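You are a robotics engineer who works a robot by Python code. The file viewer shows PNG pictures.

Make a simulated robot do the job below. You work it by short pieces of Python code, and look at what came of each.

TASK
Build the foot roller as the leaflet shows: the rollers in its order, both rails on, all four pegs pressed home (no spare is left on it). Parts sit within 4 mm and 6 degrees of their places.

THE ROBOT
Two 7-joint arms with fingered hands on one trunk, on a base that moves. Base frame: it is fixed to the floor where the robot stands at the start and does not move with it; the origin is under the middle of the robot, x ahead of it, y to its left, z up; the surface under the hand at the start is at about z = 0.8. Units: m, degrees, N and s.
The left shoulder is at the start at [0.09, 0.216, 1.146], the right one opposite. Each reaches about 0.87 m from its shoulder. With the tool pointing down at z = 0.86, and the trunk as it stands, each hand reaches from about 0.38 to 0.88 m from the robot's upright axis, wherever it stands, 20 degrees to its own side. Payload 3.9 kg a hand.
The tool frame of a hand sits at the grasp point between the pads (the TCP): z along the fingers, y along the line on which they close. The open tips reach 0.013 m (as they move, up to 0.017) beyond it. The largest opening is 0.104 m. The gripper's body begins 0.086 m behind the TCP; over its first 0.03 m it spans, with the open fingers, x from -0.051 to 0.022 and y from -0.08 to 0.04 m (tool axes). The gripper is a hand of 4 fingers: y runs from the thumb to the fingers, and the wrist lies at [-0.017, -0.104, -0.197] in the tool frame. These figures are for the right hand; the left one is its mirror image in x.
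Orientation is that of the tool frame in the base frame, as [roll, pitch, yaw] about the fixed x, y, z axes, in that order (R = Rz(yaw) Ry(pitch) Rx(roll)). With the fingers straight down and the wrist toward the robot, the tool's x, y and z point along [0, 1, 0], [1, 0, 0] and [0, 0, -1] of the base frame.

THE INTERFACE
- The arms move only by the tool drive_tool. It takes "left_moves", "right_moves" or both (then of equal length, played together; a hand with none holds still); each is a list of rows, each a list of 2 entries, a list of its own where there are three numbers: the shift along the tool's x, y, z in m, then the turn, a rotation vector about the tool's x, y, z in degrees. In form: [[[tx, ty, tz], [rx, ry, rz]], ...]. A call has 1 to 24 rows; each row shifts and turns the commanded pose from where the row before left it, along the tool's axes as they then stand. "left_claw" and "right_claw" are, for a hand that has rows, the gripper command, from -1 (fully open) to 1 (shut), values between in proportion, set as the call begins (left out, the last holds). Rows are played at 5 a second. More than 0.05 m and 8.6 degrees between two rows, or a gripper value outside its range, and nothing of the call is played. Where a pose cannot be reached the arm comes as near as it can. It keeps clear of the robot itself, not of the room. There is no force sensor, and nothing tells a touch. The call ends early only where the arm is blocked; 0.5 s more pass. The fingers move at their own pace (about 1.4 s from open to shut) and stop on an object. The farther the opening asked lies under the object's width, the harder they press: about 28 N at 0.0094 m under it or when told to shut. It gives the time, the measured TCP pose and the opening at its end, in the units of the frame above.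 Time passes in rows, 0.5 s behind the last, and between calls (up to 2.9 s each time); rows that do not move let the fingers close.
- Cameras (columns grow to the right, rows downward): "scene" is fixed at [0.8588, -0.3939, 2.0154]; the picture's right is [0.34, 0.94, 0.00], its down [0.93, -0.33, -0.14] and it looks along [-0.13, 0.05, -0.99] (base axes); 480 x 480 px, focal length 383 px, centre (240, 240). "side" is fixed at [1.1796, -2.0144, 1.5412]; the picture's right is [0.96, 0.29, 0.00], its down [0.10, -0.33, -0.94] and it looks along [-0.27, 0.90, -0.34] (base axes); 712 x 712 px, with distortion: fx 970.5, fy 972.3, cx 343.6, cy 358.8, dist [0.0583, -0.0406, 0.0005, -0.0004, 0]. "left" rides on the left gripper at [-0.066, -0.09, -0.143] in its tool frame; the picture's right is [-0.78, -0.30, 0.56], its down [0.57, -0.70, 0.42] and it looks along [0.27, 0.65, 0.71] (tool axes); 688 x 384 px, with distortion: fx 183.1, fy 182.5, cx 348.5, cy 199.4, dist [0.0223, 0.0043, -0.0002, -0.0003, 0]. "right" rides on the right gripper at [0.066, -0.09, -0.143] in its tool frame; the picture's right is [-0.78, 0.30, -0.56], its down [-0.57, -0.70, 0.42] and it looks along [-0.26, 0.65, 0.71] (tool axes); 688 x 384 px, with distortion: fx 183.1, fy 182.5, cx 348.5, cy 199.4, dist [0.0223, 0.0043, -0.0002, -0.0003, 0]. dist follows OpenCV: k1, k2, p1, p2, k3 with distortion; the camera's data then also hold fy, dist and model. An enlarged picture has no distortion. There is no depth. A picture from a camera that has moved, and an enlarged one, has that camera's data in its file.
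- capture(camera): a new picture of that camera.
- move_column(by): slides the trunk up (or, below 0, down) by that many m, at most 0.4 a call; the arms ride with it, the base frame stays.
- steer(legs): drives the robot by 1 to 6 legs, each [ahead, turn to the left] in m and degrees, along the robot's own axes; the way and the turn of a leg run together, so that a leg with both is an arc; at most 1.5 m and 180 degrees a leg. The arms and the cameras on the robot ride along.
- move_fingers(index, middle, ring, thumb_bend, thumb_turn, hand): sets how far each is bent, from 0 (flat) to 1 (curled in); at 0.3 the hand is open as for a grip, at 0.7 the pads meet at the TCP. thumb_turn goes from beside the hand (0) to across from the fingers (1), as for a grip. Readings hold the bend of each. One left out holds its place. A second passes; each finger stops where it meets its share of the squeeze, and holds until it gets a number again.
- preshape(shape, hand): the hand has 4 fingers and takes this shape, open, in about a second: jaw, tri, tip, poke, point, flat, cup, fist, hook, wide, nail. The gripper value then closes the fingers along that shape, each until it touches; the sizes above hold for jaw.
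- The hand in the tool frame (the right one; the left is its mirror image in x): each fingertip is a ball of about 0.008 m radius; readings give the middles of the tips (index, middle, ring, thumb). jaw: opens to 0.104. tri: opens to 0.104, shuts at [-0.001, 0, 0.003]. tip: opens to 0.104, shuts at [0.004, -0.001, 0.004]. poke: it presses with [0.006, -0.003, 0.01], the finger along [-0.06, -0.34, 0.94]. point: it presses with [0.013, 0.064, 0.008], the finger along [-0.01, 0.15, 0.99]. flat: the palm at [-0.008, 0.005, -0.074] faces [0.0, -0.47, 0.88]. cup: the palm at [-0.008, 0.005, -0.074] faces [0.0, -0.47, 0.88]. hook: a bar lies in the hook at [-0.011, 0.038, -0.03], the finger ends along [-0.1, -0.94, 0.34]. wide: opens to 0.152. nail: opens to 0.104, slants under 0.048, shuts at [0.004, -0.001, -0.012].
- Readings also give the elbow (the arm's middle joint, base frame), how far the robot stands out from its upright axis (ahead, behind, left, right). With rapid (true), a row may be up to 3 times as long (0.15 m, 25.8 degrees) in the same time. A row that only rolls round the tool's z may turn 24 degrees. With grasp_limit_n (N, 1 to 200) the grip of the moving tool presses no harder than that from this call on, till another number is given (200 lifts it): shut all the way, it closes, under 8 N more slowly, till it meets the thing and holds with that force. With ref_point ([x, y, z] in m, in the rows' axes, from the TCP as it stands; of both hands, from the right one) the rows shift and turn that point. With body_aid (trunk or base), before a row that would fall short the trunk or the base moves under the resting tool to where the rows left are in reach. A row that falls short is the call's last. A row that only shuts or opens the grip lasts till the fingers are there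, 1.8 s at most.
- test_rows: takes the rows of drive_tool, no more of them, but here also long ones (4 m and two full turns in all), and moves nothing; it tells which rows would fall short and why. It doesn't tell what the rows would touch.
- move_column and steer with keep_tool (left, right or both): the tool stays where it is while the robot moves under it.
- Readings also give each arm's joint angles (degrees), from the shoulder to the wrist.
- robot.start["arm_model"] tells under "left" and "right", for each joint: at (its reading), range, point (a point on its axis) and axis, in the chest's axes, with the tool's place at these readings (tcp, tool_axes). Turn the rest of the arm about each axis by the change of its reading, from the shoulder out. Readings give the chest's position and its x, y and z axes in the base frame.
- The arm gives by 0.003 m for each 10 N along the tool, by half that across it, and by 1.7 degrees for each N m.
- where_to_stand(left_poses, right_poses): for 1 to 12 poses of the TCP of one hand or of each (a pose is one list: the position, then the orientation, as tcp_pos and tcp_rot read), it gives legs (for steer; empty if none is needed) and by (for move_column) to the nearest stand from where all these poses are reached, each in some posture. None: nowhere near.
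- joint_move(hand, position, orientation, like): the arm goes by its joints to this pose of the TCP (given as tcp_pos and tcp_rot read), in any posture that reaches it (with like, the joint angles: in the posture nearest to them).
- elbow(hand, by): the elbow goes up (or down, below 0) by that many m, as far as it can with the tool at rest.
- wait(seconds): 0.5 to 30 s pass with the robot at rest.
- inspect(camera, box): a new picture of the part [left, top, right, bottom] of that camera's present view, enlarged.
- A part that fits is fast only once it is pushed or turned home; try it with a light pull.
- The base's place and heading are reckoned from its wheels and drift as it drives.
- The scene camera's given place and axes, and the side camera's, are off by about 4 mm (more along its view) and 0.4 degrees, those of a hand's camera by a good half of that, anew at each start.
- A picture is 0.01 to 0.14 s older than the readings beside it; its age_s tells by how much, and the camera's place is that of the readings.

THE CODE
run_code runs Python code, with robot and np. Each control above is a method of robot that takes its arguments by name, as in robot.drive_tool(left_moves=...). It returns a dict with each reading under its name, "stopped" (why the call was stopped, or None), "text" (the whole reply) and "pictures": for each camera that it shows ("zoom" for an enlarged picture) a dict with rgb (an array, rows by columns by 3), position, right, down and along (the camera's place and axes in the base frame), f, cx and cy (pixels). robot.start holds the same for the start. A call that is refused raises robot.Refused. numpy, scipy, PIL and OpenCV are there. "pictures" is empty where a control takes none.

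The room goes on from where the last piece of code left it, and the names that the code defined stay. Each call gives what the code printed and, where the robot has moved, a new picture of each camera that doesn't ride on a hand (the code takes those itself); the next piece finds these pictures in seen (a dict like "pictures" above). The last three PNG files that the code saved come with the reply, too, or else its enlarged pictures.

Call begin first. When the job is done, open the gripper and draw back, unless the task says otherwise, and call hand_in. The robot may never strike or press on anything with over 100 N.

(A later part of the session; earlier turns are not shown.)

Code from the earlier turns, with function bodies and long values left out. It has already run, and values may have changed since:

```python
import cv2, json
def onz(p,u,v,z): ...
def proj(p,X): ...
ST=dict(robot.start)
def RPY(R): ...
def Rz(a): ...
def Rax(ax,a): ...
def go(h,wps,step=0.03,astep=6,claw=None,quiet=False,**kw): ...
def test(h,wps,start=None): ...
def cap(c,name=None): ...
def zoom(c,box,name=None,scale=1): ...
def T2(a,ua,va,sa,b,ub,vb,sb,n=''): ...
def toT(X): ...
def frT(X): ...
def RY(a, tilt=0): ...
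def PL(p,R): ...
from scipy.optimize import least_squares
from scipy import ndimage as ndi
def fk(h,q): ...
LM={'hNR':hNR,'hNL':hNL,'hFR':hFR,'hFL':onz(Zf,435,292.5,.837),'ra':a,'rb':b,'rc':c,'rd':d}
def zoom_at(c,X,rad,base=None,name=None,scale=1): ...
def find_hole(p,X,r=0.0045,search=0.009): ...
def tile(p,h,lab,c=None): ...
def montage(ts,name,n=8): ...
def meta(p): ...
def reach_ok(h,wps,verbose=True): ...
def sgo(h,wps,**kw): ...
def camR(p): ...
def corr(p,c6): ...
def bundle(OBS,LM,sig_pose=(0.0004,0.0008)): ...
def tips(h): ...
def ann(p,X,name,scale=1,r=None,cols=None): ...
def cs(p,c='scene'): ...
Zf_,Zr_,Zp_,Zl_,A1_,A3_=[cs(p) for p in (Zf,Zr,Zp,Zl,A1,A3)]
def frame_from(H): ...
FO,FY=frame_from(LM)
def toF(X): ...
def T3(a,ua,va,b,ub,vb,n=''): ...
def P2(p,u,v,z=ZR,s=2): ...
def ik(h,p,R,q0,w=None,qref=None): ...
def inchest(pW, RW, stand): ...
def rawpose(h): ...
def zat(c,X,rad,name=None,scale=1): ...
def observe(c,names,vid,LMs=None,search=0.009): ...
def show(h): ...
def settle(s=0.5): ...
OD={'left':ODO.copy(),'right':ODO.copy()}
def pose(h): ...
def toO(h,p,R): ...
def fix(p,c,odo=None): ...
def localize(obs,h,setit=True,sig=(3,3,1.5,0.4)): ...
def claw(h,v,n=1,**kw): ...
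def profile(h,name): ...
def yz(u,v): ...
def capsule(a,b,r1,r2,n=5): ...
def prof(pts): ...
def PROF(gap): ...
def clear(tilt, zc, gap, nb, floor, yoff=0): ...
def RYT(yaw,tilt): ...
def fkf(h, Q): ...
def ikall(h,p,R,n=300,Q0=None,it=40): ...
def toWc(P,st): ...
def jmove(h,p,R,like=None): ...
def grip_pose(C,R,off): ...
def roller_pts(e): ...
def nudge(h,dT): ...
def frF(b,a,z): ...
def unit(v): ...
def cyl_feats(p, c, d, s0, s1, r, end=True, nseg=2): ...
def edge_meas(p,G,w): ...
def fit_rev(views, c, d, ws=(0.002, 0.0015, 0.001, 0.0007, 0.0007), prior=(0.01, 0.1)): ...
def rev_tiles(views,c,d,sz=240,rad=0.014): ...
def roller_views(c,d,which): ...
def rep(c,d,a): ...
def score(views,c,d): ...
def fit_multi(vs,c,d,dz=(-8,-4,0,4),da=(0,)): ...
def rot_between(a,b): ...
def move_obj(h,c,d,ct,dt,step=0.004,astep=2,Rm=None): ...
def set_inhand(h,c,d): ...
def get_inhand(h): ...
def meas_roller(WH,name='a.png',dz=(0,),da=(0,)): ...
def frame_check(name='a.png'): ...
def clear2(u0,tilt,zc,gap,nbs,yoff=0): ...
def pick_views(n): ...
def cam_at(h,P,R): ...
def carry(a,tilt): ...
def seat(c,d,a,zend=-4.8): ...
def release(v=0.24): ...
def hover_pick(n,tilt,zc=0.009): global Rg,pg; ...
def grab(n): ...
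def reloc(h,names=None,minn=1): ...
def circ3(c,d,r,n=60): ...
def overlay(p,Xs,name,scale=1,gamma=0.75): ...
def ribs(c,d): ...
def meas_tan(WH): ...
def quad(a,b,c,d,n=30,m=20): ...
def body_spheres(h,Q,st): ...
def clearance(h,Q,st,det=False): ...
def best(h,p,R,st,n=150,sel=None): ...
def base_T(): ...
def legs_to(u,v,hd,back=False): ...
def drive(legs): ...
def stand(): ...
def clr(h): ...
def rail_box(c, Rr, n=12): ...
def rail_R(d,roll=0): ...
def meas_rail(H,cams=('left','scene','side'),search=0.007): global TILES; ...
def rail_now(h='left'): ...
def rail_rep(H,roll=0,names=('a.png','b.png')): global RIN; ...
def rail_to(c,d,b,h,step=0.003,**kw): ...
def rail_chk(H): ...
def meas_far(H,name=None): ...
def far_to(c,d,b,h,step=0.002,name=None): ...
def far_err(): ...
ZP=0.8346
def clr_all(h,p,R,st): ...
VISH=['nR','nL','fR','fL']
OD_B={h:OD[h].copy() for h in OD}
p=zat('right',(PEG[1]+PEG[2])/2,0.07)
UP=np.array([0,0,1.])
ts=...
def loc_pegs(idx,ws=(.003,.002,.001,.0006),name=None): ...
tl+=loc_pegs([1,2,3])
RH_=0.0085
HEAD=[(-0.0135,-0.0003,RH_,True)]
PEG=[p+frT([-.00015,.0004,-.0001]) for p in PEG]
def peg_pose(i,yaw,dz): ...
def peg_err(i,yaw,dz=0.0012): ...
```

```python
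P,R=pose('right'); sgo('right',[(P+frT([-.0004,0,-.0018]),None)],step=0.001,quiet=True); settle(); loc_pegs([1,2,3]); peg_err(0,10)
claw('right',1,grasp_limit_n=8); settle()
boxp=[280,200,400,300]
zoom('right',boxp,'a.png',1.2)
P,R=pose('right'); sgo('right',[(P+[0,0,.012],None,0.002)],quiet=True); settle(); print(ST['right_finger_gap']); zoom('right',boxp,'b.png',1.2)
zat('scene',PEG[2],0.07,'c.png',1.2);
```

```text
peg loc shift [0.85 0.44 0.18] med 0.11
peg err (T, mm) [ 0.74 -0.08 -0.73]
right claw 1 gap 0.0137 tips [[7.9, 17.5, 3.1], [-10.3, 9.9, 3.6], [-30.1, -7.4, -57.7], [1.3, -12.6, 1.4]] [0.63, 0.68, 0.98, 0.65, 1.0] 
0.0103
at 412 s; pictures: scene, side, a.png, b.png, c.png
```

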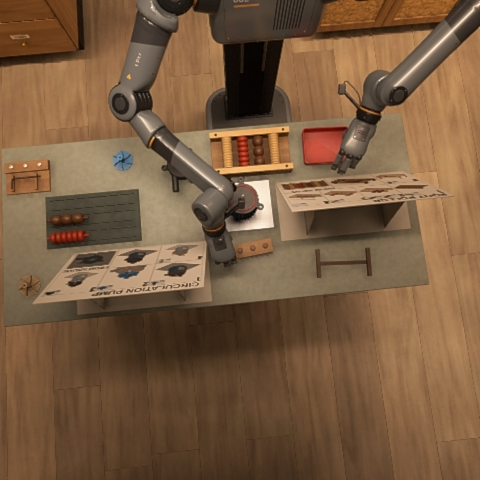

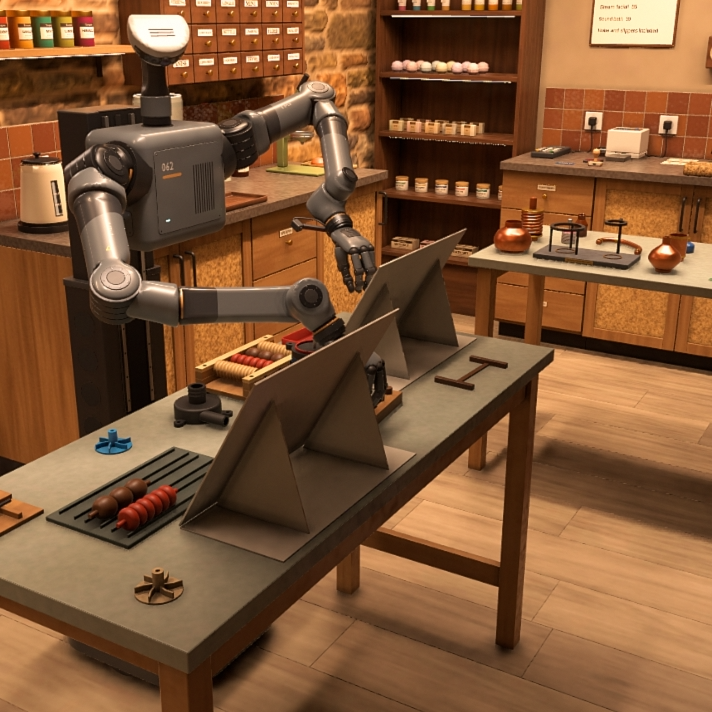

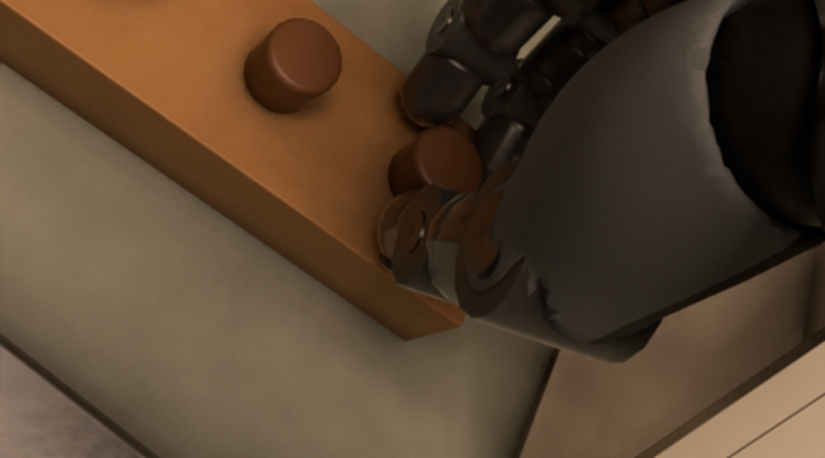

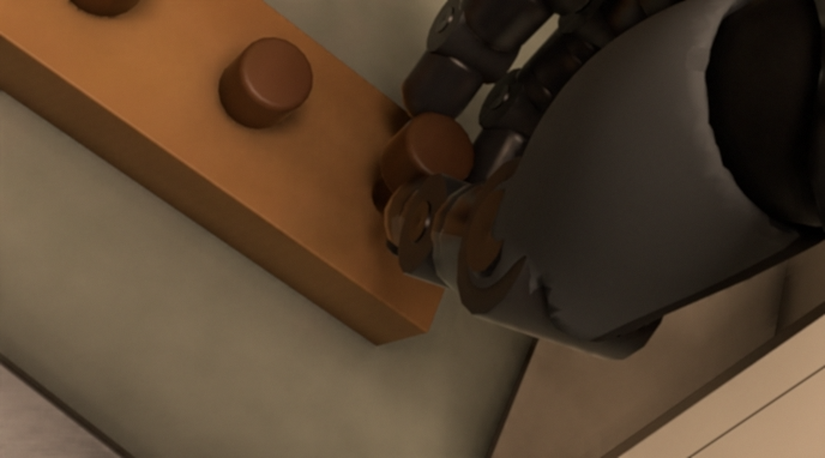

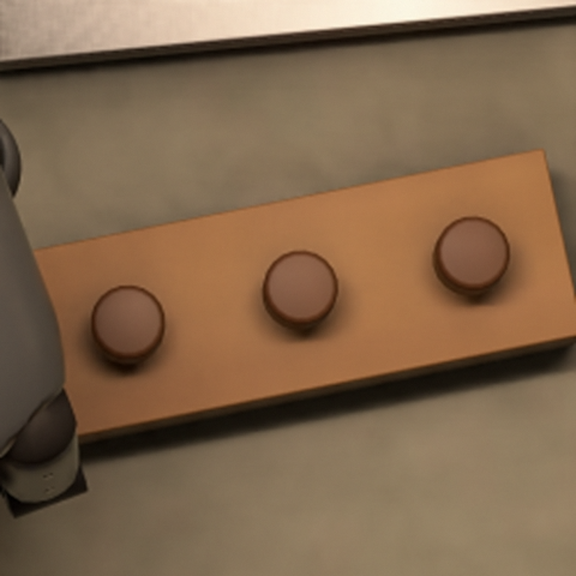

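```python
def peg_scene(i,ws=(.004,.002,.001)):
    p=zat('scene',PEG[i],0.025); c=PEG[i].copy(); th=np.radians(np.arange(0,360,30))
    G=lambda c:[(c+[0,0,-.001]+RH_*np.stack([np.cos(a+np.linspace(-.2,.2,5)),np.sin(a+np.linspace(-.2,.2,5)),np.zeros(5)],1),np.tile([np.cos(a),np.sin(a),0],(5,1)),'end') for a in th]
    for w in ws:
        M=edge_meas(p,G(c),w)
        s=least_squares(lambda x:[(proj(p,g[0]).mean(0)-m[0])@m[1]/m[2] for g,m in zip(G(c+[x[0]/1000,x[1]/1000,0]),M) if m is not None],[0,0],loss='cauchy',f_scale=.3); c=c+[s.x[0]/1000,s.x[1]/1000,0]
    return c
for i in(1,2,3): print(i,(toT(peg_scene(i)-PEG[i])*1000).round(2))
print(np.array(ST['right_fingertips'])*1000,ST['right_bend'])
zat('side',PEG[1]+frT([.0,.0,.01]),0.05,'b.png',1.0);
```

```text
1 [1.28 2.59 0.  ]
2 [1.3  2.13 0.  ]
3 [-0.11  1.94  0.  ]
[[  7.7  18.1   3.9]
 [-11.3   6.    4.2]
 [-30.1  -4.5 -63.9]
 [  0.3 -10.5   2.3]] [0.63, 0.71, 1.0, 0.67, 1.0]
at 412 s; pictures: b.png
```

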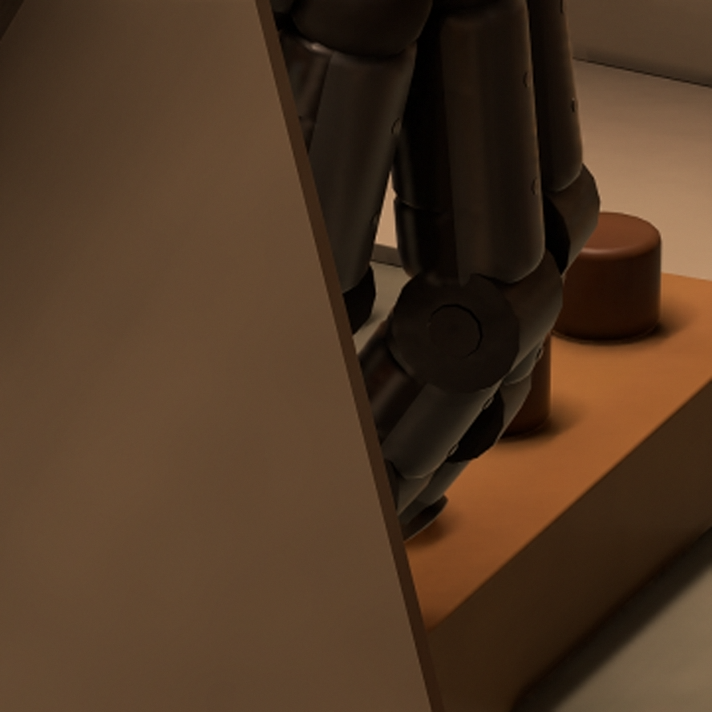

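```python
P,R=pose('right'); sgo('right',[(P+[0,0,-.0095],None,0.002)],quiet=True); settle()
claw('right',0.47); settle()
P,R=pose('right'); sgo('right',[(P+[0,0,.03],None,0.006)],quiet=True); settle()
def remeasure_pegs(idx,known):
    old=[PEG[i].copy() for i in idx]; new=[peg_scene(i) for i in idx]
    for i,n in zip(idx,new): PEG[i]=n
    print([ (toT(n-o)*1000).round(2) for n,o in zip(new,old)], [round(np.linalg.norm(PEG[a]-PEG[b])*1000,2) for a,b in zip(idx,idx[1:])])
remeasure_pegs([1,2,3],None)
PEG[0]=PEG[1]+(PEG[1]-PEG[3])/2
tl=loc_pegs([0,1,2,3]); montage(tl,'a.png',4); zat('scene',PEG[2],0.07,'c.png',1.2);
```

```text
right claw 0.47 gap 0.0284 tips [[8.5, 22.9, 4.5], [-10.8, 21.6, 3.9], [-29.8, -7.0, -55.3], [0.4, -21.7, 2.7]] [0.58, 0.6, 0.96, 0.59, 1.0] 
[array([1.51, 3.12, 0.  ]), array([-0.1,  2.6,  0. ]), array([-0.35,  2.81,  0.  ])] [np.float64(39.46), np.float64(40.15)]
peg loc shift [-0.34 -0.89 -0.43] med 0.24
at 418 s; pictures: scene, side, a.png, c.png
```

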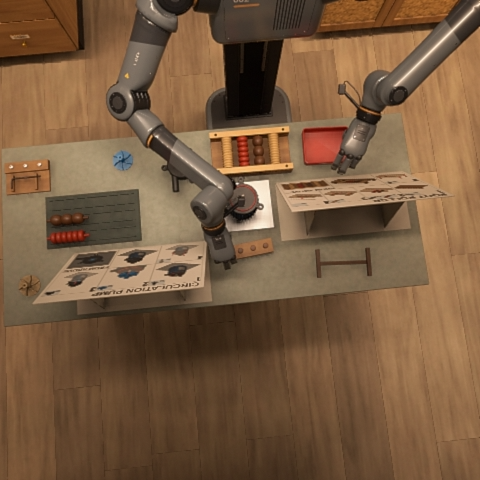

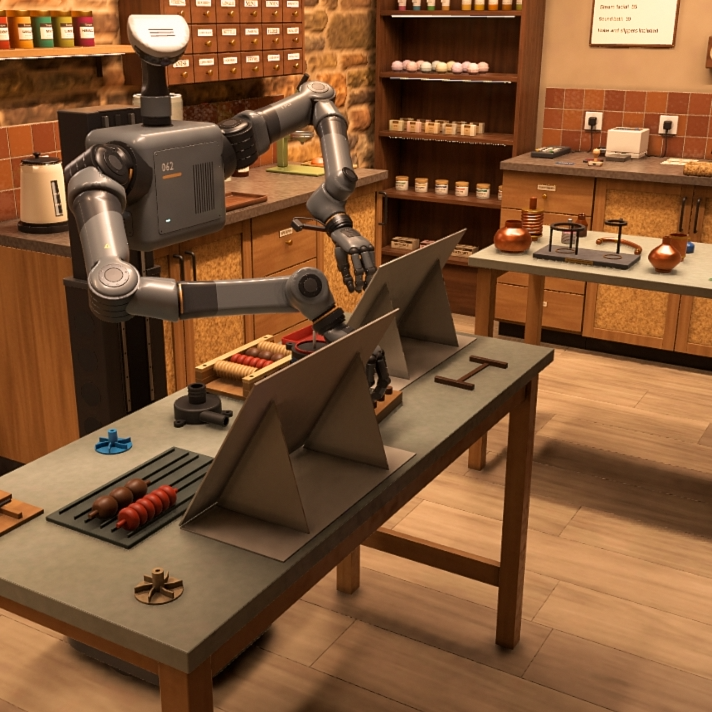

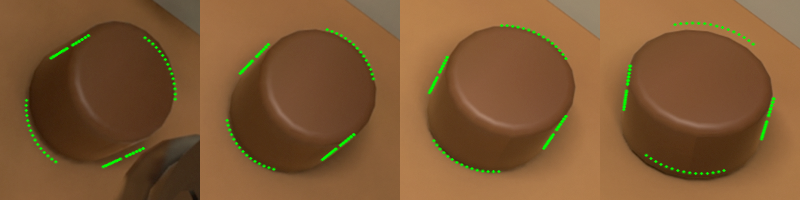

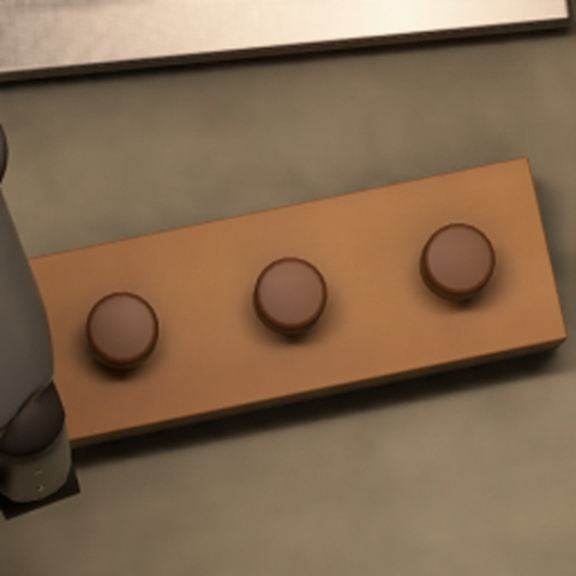

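```python
def disc_center(p,X,r=0.0072):
    g=cv2.GaussianBlur(np.asarray(p['rgb']).astype(np.float32),(0,0),1.0)[...,2]; c0=proj(p,X)[0]-.5; rp=r*p['f']/((X-p['position'])@p['along'])
    n=int(rp*1.5); yy,xx=np.mgrid[-n:n+1,-n:n+1]; rr=np.hypot(xx,yy); K=((rr<rp*.9)/(rr<rp*.9).sum()-((rr>rp*1.03)&(rr<rp*1.17))/((rr>rp*1.03)&(rr<rp*1.17)).sum()).astype(np.float32)
    sc=cv2.filter2D(g,-1,K); Y,X_=np.mgrid[:g.shape[0],:g.shape[1]]; sc[np.hypot(X_-c0[0],Y-c0[1])>rp]=-99; iy,ix=np.unravel_index(np.argmax(sc),sc.shape)
    E=[]
    for a in np.linspace(0,2*np.pi,48,endpoint=False):
        s=np.linspace(.75,1.2,40)*rp; pr=ndi.map_coordinates(g,[iy+s*np.sin(a),ix+s*np.cos(a)],order=1); j=np.argmin(ndi.gaussian_filter1d(pr,1.5,order=1)); E.append([ix+s[j]*np.cos(a),iy+s[j]*np.sin(a)])
    E=np.array(E); s=least_squares(lambda x:np.hypot(*(E-x[:2]).T)-x[2],[ix,iy,rp],loss='cauchy',f_scale=.5); return s.x[:2]+.5,s.x[2]/rp*r,np.median(np.abs(s.fun))
def peg_scene(i):
    p=zat('scene',PEG[i],0.025); uv,r,e=disc_center(p,PEG[i]); X=onz(p,*uv,ZP-.0003); X[2]=ZP-.0001; return X
PEG0=[onz(Zp_,*disc_center(Zp_,p)[0],ZP-.0003) for p in [onz(Zp_,u/2,v/2,ZP) for u,v in((261,502),(413,477),(565,452),(717,427))]]; print([toT(p) for p in PEG0])
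remeasure_pegs([1,2,3],None); PEG[0]=PEG[1]+(PEG[1]-PEG[3])/2
tl=loc_pegs([0,1,2,3]); montage(tl,'a.png',4); print([(toT(a-b)*1000).round(1) for a,b in zip(PEG,PEG0)])
```

```text
[array([ 0.7979, -0.1851,  0.8343]), array([ 0.7951, -0.1452,  0.8343]), array([ 0.7923, -0.1053,  0.8343]), array([ 0.7895, -0.0654,  0.8343])]
[array([1.11, 0.04, 0.  ]), array([1.15, 0.49, 0.  ]), array([-0.1 ,  0.08,  0.  ])] [np.float64(39.9), np.float64(39.86)]
peg loc shift [0.08 0.15 1.74] med 0.19
[array([3.9, 3.8, 0.2]), array([2.3, 3.5, 0.2]), array([0.7, 3.3, 0.2]), array([-0.8,  3.1,  0.2])]
at 418 s; pictures: a.png
```

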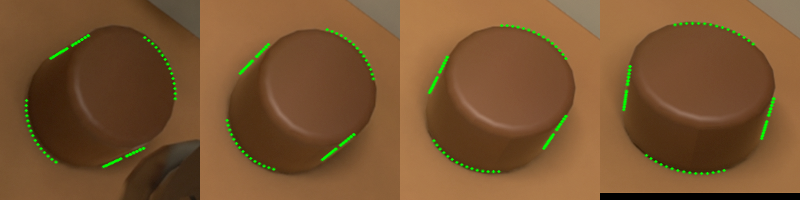

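```python
def peg_pose(i,yaw,dz): R=RY(yaw); return PEG[i]+[0,0,dz]-R@np.array([-.0009,-.001,0]),R
def peg_descend(i,yaw,refs,dz=0.0022):
    sgo('right',[peg_pose(i,yaw,.012)],step=0.005,quiet=True); settle(); refs()
    sgo('right',[peg_pose(i,yaw,dz+.0007)],step=0.0025,quiet=True); settle(); refs(); e=peg_err(i,yaw,dz)
    for k_ in range(2):
        if np.abs(e).max()<0.0006: break
        P,R=pose('right'); sgo('right',[(P-e*0.85,None)],step=0.001,quiet=True); settle(); refs(); e=peg_err(i,yaw,dz)
    clr('right')
claw('right',0.53)
peg_descend(0,10,lambda:loc_pegs([1,2,3]))
zoom('right',boxp,'a.png',1.2)
claw('right',1,grasp_limit_n=8); settle(); print(np.array(ST['right_fingertips'])*1000)
zoom('right',boxp,'b.png',1.2);
```

```text
right claw 0.53 gap 0.0258 tips [[9.4, 18.6, 4.2], [-11.0, 18.3, 3.9], [-29.6, -7.2, -53.8], [-0.2, -19.7, 1.9]] [0.61, 0.61, 0.95, 0.6, 1.0] 
peg loc shift [-2.    1.   -1.35] med 0.1
peg loc shift [-0.1  -0.03  1.13] med 0.11
peg err (T, mm) [-0.74 -1.77  1.45]
peg loc shift [ 1.57  0.11 -0.72] med 0.05
peg err (T, mm) [ 0.77  0.59 -0.36]
peg loc shift [-0.8  -0.24  0.7 ] med 0.1
peg err (T, mm) [-0.52  0.23  0.83]
  clearance {'upper': 288, 'fore': 80, 'wrist': 51, 'palm': 20, 'cam': 37, 'thumb': 54, 'fing': 52}
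right claw 1 gap 0.0102 tips [[8.0, 13.6, 3.8], [-10.2, 11.1, 4.0], [-29.8, -6.9, -58.1], [-0.2, -12.7, 2.8]] [0.65, 0.68, 0.98, 0.66, 1.0] 
[[  8.   13.6   3.8]
 [-10.8   9.9   4. ]
 [-29.9  -6.3 -61.2]
 [ -0.2 -12.7   2.8]]
at 427 s; pictures: scene, side, a.png, b.png
```

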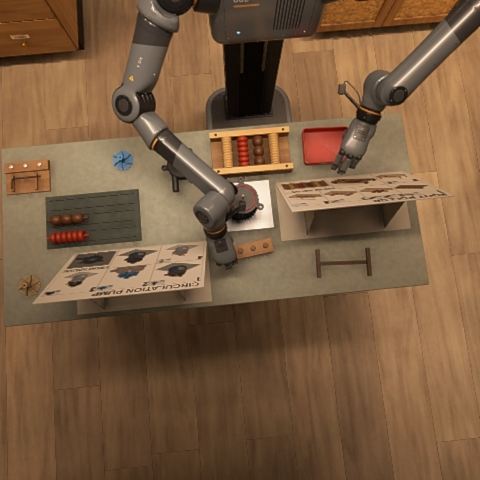

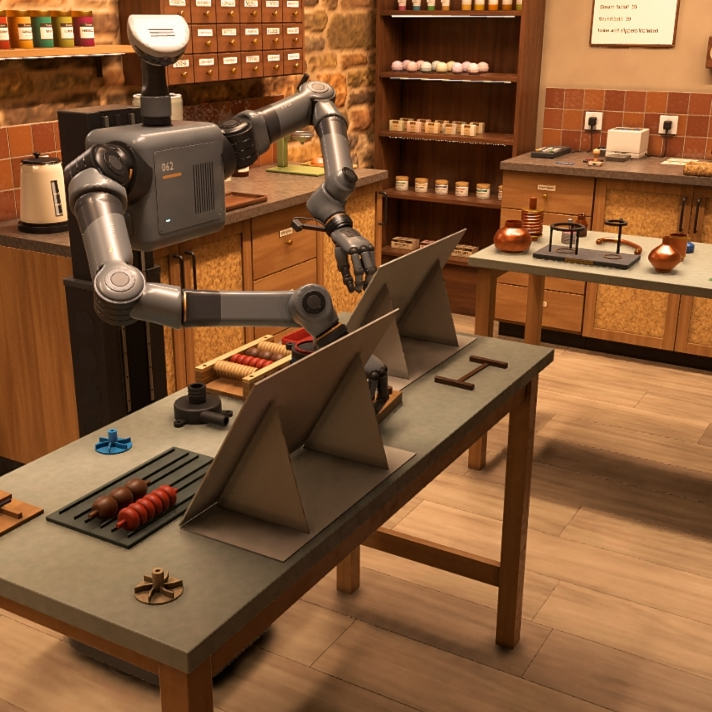

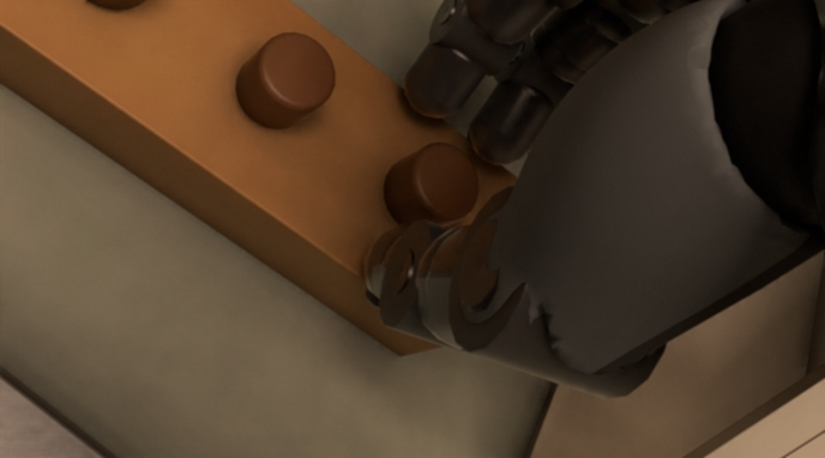

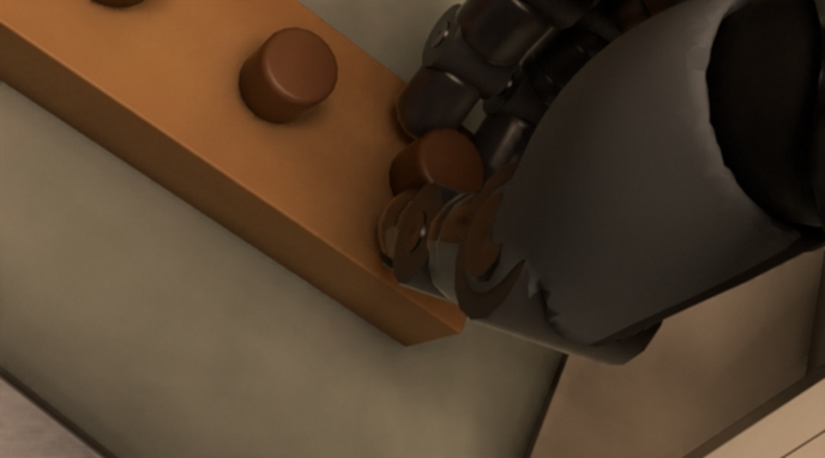

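```python
def ft(): print('tips',(np.array(ST['right_fingertips'])[[0,1,3]]*1000).round(1).tolist(),ST['right_finger_gap'])
P,R=pose('right'); sgo('right',[(P+[0,0,.012],None,0.002)],quiet=True); settle(); ft()
P,R=pose('right'); sgo('right',[(P+[0,0,.018],None,0.003)],quiet=True); settle(); ft()
zoom('right',boxp,'a.png',1.2)
P,R=pose('right'); sgo('right',[(P+[0,0,.03],None,0.008)],quiet=True); settle(); ft()
zat('side',pose('right')[0]-[0,0,.01],0.035,'b.png',1.1);
```

```text
tips [[8.0, 13.6, 3.8], [-11.4, 9.6, 2.7], [-0.1, -12.9, 1.7]] 0.0102
tips [[8.0, 13.6, 3.8], [-10.4, 9.9, 4.0], [0.2, -12.7, 3.1]] 0.0086
tips [[8.2, 13.0, 2.7], [-10.4, 9.9, 4.0], [0.2, -12.7, 3.1]] 0.0095
at 433 s; pictures: scene, side, a.png, b.png
```

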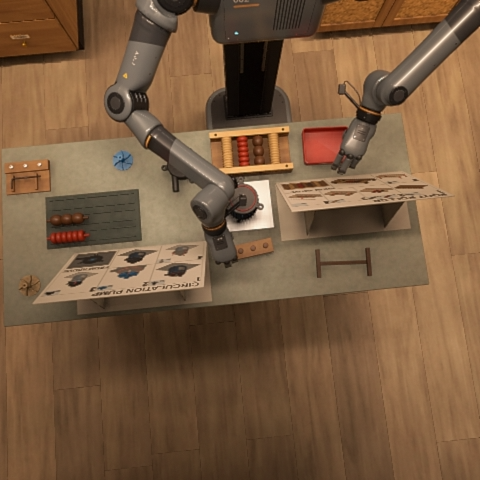

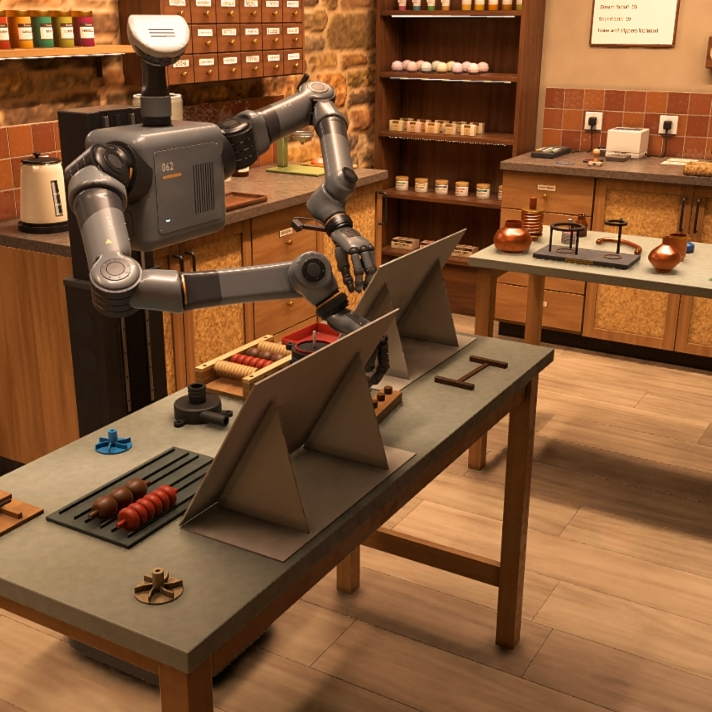

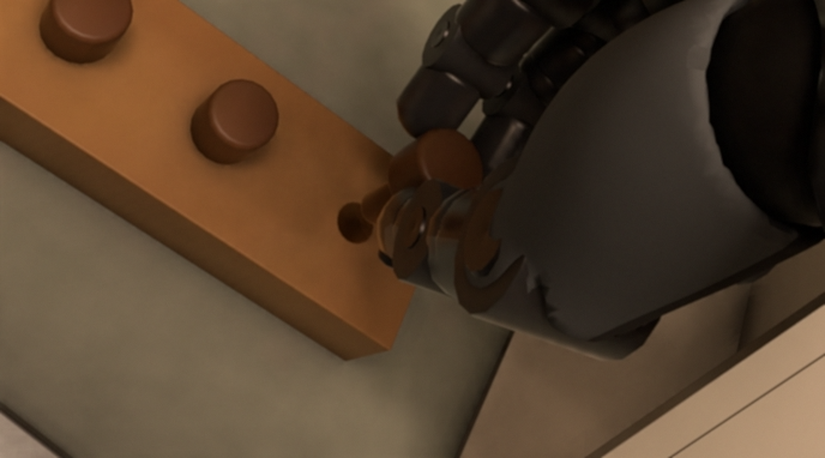

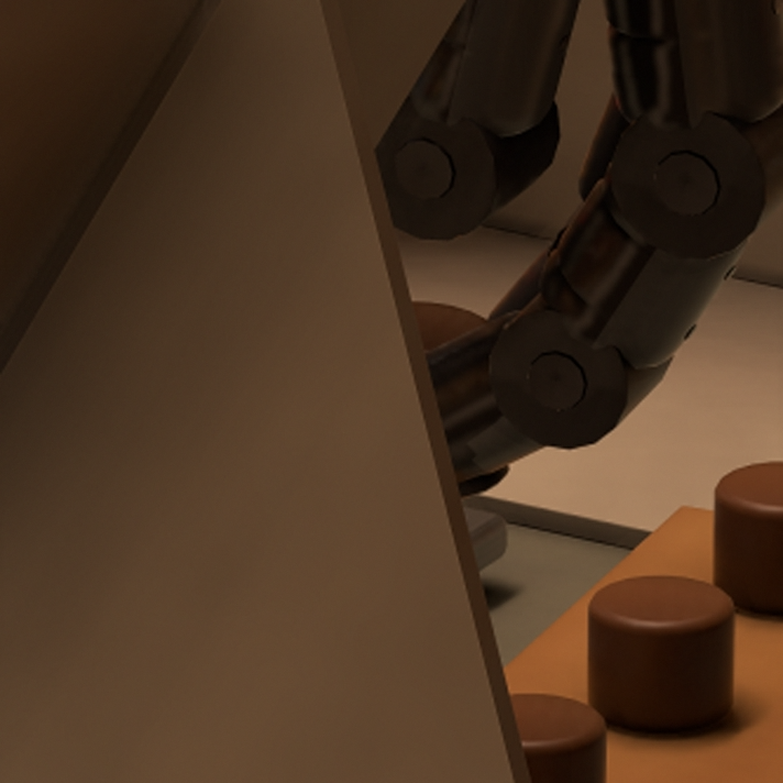

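```python
def to_frame(hole,yaw,h=45):
    P,R=pose('right'); sgo('right',[(np.array([*P[:2],1.02]),None,0.02),(frT([.70,-.20,1.03]),RY(30),0.02)],quiet=True); clr('right')
    OD_A['right']=OD['right'].copy()
    drive([[-0.14,0]]); OD['right']=OD_B['right'].copy(); OD['left']=OD_B['left'].copy()
    X=LM[hole]; sgo('right',[(X+[0,0,.16],RY(yaw),0.02),(X+[0,0,.10],RY(yaw),0.02)],quiet=True); settle(); ft()
    localize(observe('right',VISH,'r',search=0.012),'right',sig=(5,5,1.5,.5)); localize(observe('left',VISH,'l',search=0.012),'left',sig=(5,5,1.5,.5))
    sgo('right',[(X+[0,0,h/1000+.003],RY(yaw),0.01)],quiet=True); settle(); reloc('right',VISH); reloc('left',VISH); show('right'); clr('right'); ft()
OD_A={}
to_frame('fR',45,50)
P,R=pose('right'); X=P+R@[0,.0015,.028]
VP=[zat(cm,X,0.028,n,s) for cm,n,s in(('side','a.png',1.1),('left','b.png',1.3),('right','c.png',1.3))]
```

```text
clearance {'upper': 397, 'fore': 268, 'wrist': 209, 'palm': 169, 'cam': 220, 'thumb': 159, 'fing': 139}
[-0.14, 0] [ 0.    -0.029  0.233] None
tips [[8.2, 13.0, 2.7], [-10.4, 9.9, 4.0], [0.2, -12.7, 3.1]] 0.0095
right r [('nR', 9.3), ('nL', 9.3), ('fR', 9.3), ('fL', 9.3)]
right shift(T) mm [0.1  0.16 1.29] yaw 0.07 rms 0.06 n 4
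left l [('nR', 9.2), ('nL', 9.3), ('fR', 9.1), ('fL', 9.3)]
left shift(T) mm [-0.83  0.61 -0.16] yaw 0.03 rms 0.06 n 4
right r [('nR', 9.4), ('nL', 9.3), ('fR', 9.3), ('fL', 9.2)]
right shift(T) mm [ 0.04  0.9  -0.64] yaw -0.04 rms 0.03 n 4
left l [('nR', 9.2), ('nL', 9.4), ('fR', 9.2), ('fL', 9.3)]
left shift(T) mm [-0.04  0.01  0.01] yaw -0.01 rms 0.06 n 4
right t 441.6 T [ 0.5442 -0.1879  0.9009] rpy [-179.9    0.   135. ] gap 0.0095 q [21.9, 55.7, -34.9, 117.5, 55.5, -58.8, 4.4] elT [ 0.19 -0.47  1.08] 
  clearance {'upper': 486, 'fore': 209, 'wrist': 140, 'palm': 78, 'cam': 192, 'thumb': 107, 'fing': 33}
tips [[8.2, 13.0, 2.7], [-10.4, 9.9, 4.0], [0.2, -12.7, 3.1]] 0.0095
at 442 s; pictures: scene, side, a.png, b.png, c.png
```

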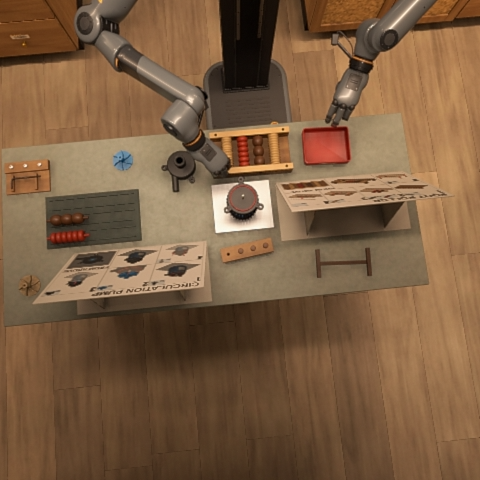

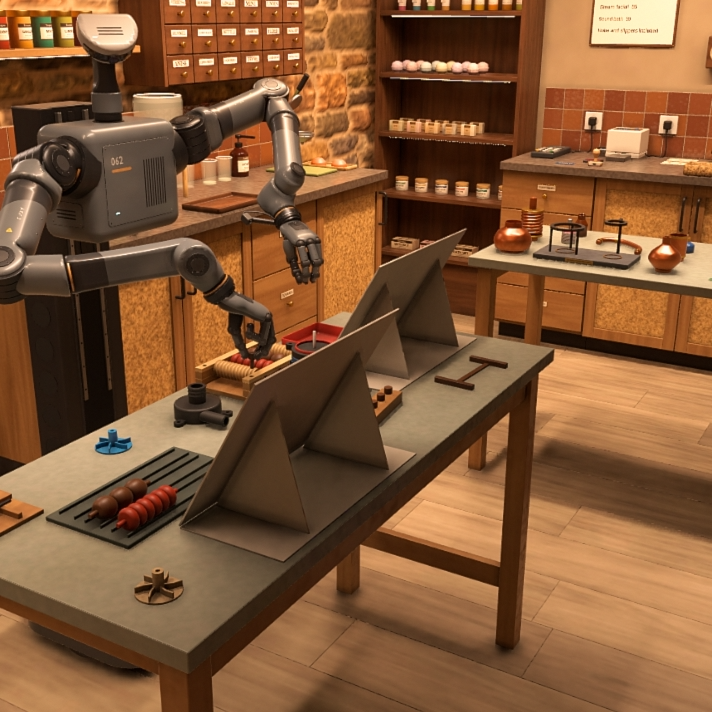

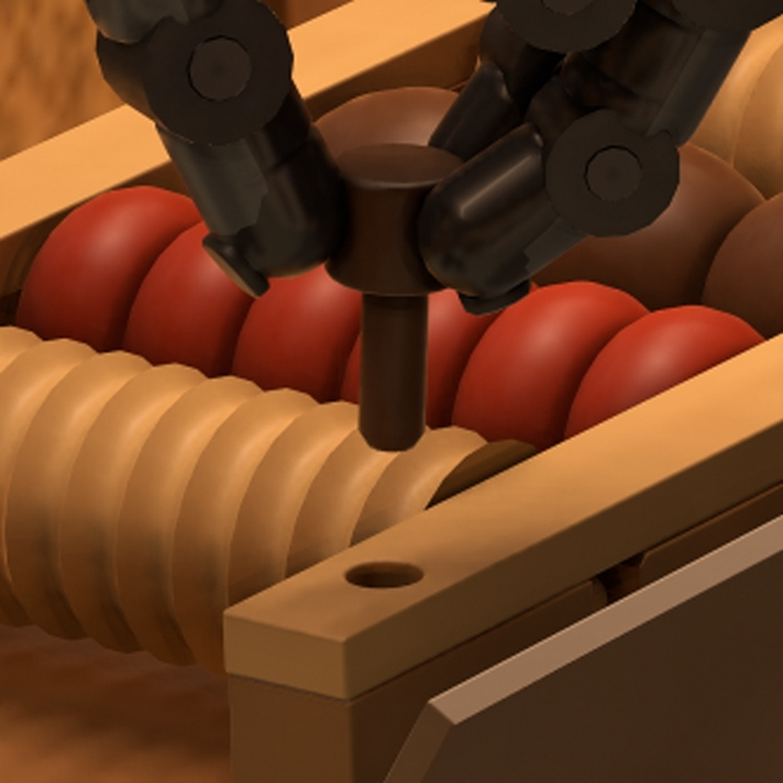

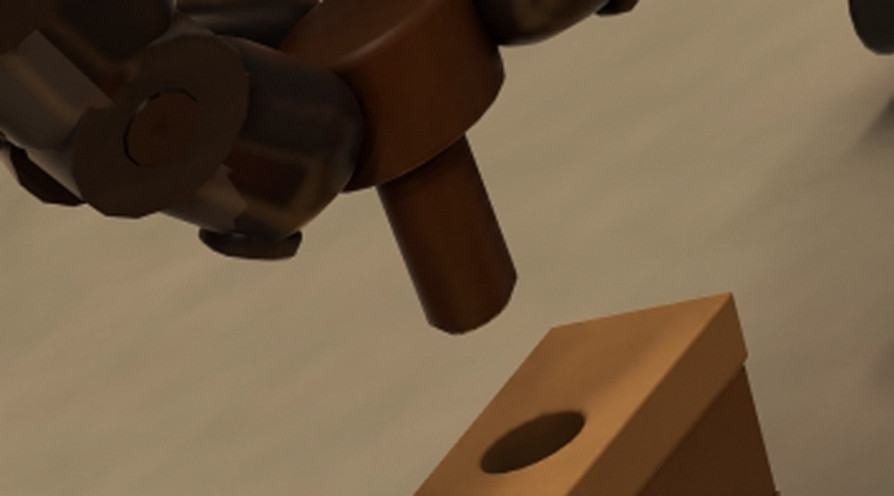

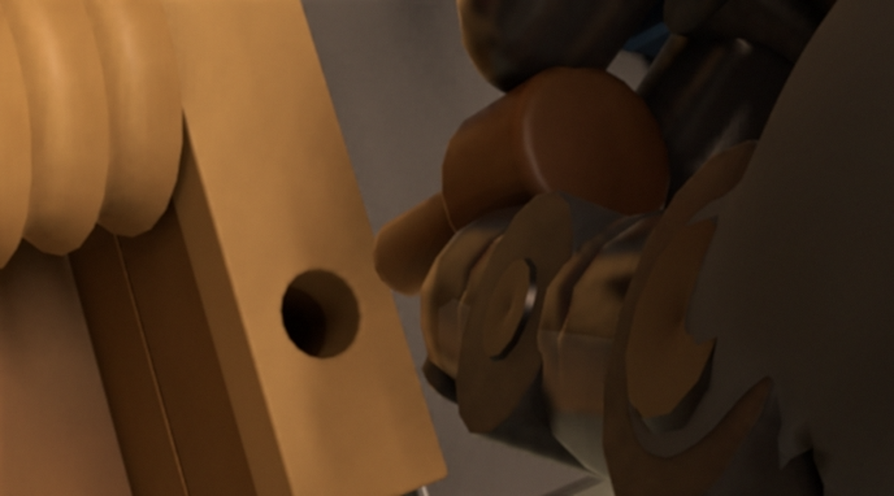

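```python
print(HEAD, RH_, VISH)
P,R=pose('right'); print(toF(P)*1000, toF(LM['fR'])*1000)
X=LM['fR']+[0,0,.025]
VP=[zat(c,X,0.035) for c in ('side','left','right')]
from PIL import Image
ims=[cv2.resize(np.asarray(p['rgb']).astype(np.uint8),(500,500)) for p in VP]
Image.fromarray(np.hstack(ims)).save('vp.png')
```

```text
[(-0.0135, -0.0003, 0.0085, True)] 0.0085 ['nR', 'nL', 'fR', 'fL']
[  61.2718 -108.5244   59.3421] [  60.6767 -108.3476    8.0309]
at 442 s; pictures: vp.png
```

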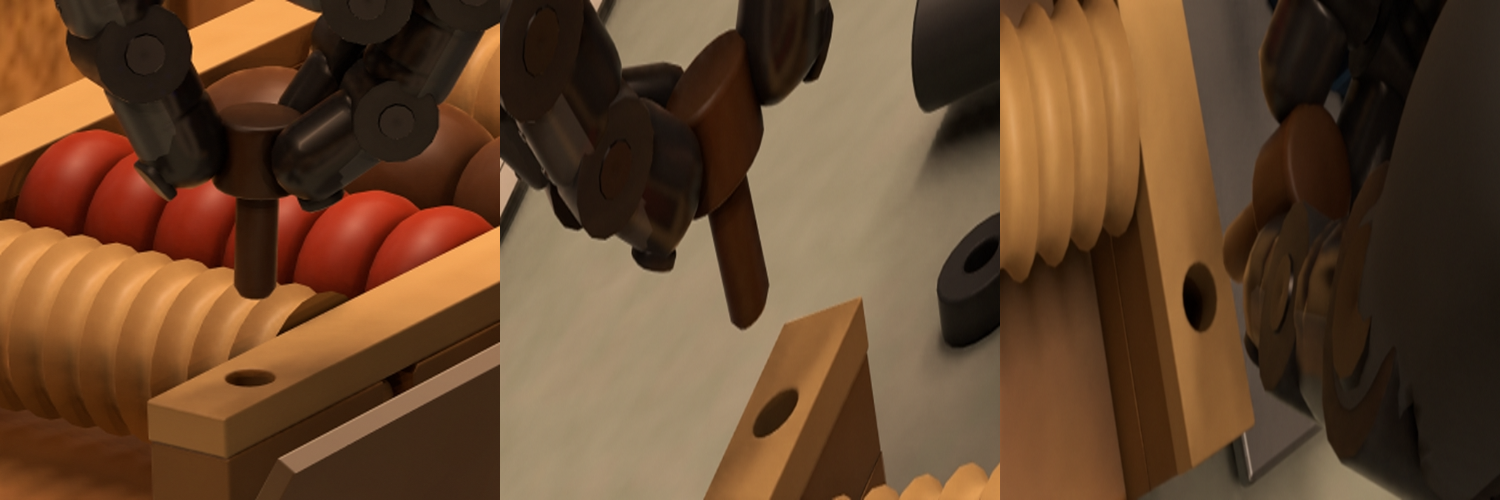

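```python
P,R=pose('right')
c=P+R@np.array([.0004,.0015,.001]); d=UP.copy()
def pegviews(VP,L=0.034,s0=-0.018,cams=(0,1)):
    return [(VP[i],[(s0,-L,0.004,True)]) for i in cams]
V=pegviews(VP)
t0=rev_tiles(V,c,d,300,0.02)
c,d,e=fit_rev(V,c,d,ws=(.003,.002,.001,.0007,.0007))
print(toF(c)*1000,Rz(FY).T@d,e,'tip',toF(c-.034*d)*1000)
V2=[(VP[i],[(-0.018,-.034,.004,True),(-0.0135,-0.0003,0.0085,True)]) for i in range(3)]
montage(t0+rev_tiles(V2,c,d,300,0.025),'fit.png',5)
```

```text
[  62.8806 -106.1996   58.7578] [0.041  0.0296 0.9987] 0.07972906555507127 tip [  61.4875 -107.2045   24.8012]
at 442 s; pictures: fit.png
```

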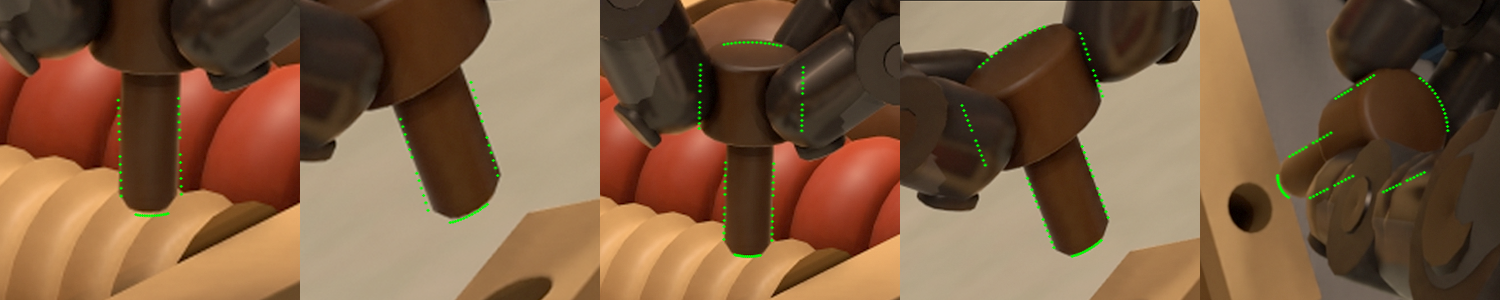

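```python
set_inhand('right',c,d)
PL=0.034
SGS=[(-0.017,-PL+0.0002,0.004,True)]
SGH=[(-0.0135,-0.0003,0.0085,True)]
def peg_meas(cams=('side','left'),segs=None,ws=(.002,.0015,.001,.0007,.0007),name='fit.png',rl=True,upd_in=True):
    global VP
    if rl:
        for h in ('left','right'):
            if h in cams: reloc(h,VISH)
    c,d=get_inhand('right')
    VP=[zat(k,c-d*.018,0.032) for k in cams]
    segs=segs or {}
    V=[(p,segs.get(k,SGS)) for p,k in zip(VP,cams)]
    c,d,e=fit_rev(V,c,d,ws=ws)
    dd=Rz(FY).T@d
    print('top',(toF(c)*1000).round(2),'tip',(toF(c-PL*d)*1000).round(2),'tilt',np.degrees(dd[:2]).round(2),'err',round(e,3))
    if upd_in: set_inhand('right',c,d)
    montage(rev_tiles([(p,SGS+SGH) for p in VP],c,d,400,0.028),name,len(VP))
    return c,d
TG={'fR':(60.95,-108.15),'fL':(60.9,108.05),'nL':(-61.06,108.05),'nR':(-60.75,-108.1)}
move_obj('right',c,d,frF(*TG['fR'],13+34),UP,step=0.004,astep=1.5)
c,d=peg_meas()
```

```text
left l [('nR', 9.2), ('nL', 9.4), ('fR', 9.4), ('fL', 9.3)]
left shift(T) mm [0.06 0.02 0.01] yaw 0.01 rms 0.07 n 4
top [  60.93 -107.44   46.28] tip [  61.1  -107.71   12.28] tilt [-0.28  0.45] err 0.112
at 443 s; pictures: scene, side, fit.png
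```

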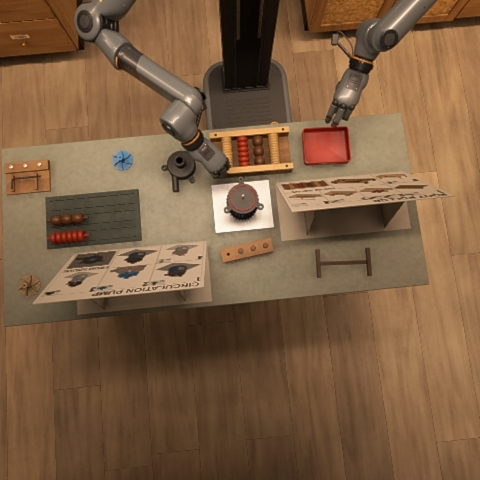

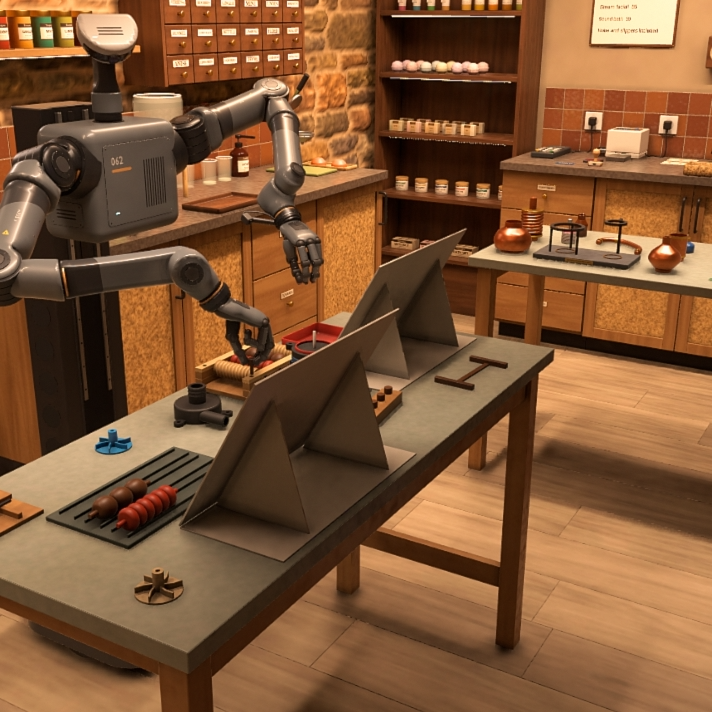

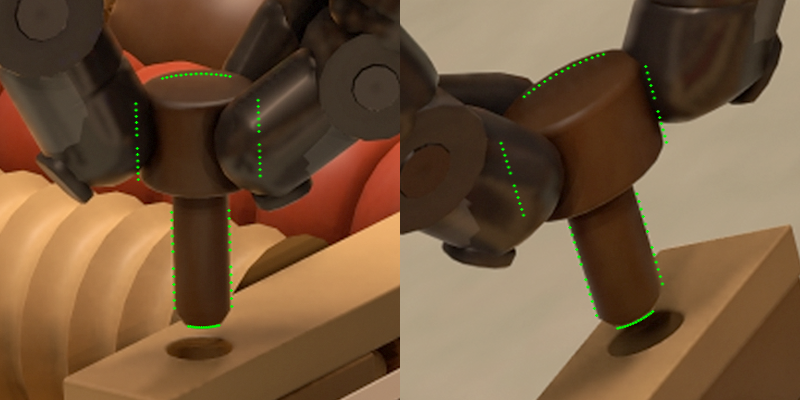

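```python
move_obj('right',c,d,frF(*TG['fR'],3+34),UP,step=0.002,astep=1)
SG1=[(-0.0155,-0.027,0.004,False)]
c,d=peg_meas(segs={'side':SG1+SGH,'left':SG1+SGH}); ft(); show('right')
```

```text
left l [('nR', 9.2), ('nL', 9.4), ('fL', 9.3)]
left shift(T) mm [-0.05 -0.01 -0.01] yaw -0.01 rms 0.06 n 3
top [  61.48 -108.32   37.94] tip [  60.41 -109.07    3.96] tilt [1.81 1.26] err 0.058
tips [[8.2, 13.0, 2.7], [-10.4, 9.9, 4.0], [0.2, -12.7, 3.1]] 0.0095
right t 445.3 T [ 0.5422 -0.1908  0.8818] rpy [177.5   0.  134.9] gap 0.0095 q [18.4, 55.3, -35.0, 116.5, 54.0, -53.5, 2.4] elT [ 0.18 -0.47  1.07]
at 445 s; pictures: scene, side, fit.png
```

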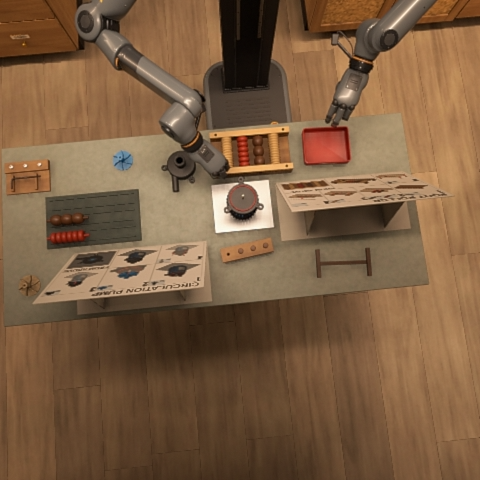

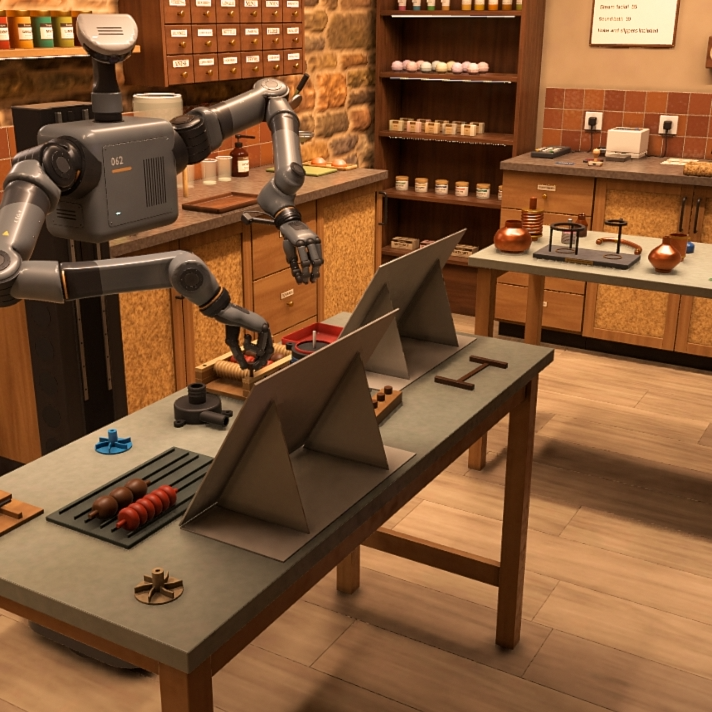

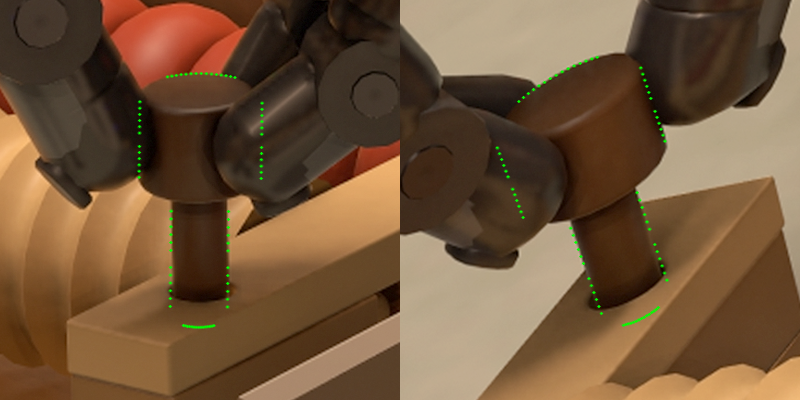

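```python
def relF(h,db,da,dz,step=0.002):
    P,R=pose(h); sgo(h,[(P+Rz(FY)@np.array([db,da,dz])/1000,None)],step=step,quiet=True); settle()
P0=pose('right')[0]
relF('right',0,0.5,-7)
print((toF(pose('right')[0])-toF(P0))*1000)
SG2=[(-0.015,-0.022,0.004,False)]
c,d=peg_meas(segs={'side':SG2+SGH,'left':SG2+SGH}); ft(); show('right')
```

```text
[-0.0004  1.9647 -6.6   ]
left l [('nR', 9.2), ('nL', 9.4), ('fL', 9.3)]
left shift(T) mm [0.05 0.02 0.04] yaw -0.0 rms 0.05 n 3
top [  62.11 -107.05   32.58] tip [  60.28 -108.54   -1.33] tilt [3.08 2.52] err 0.068
tips [[8.2, 13.0, 2.7], [-10.4, 9.9, 4.0], [-0.1, -12.6, 2.2]] 0.0098
right t 446.9 T [ 0.5422 -0.1888  0.8752] rpy [177.4   0.  135. ] gap 0.0098 q [18.2, 54.7, -35.5, 115.8, 53.4, -52.9, 2.1] elT [ 0.18 -0.47  1.07]
at 447 s; pictures: scene, side, fit.png
```

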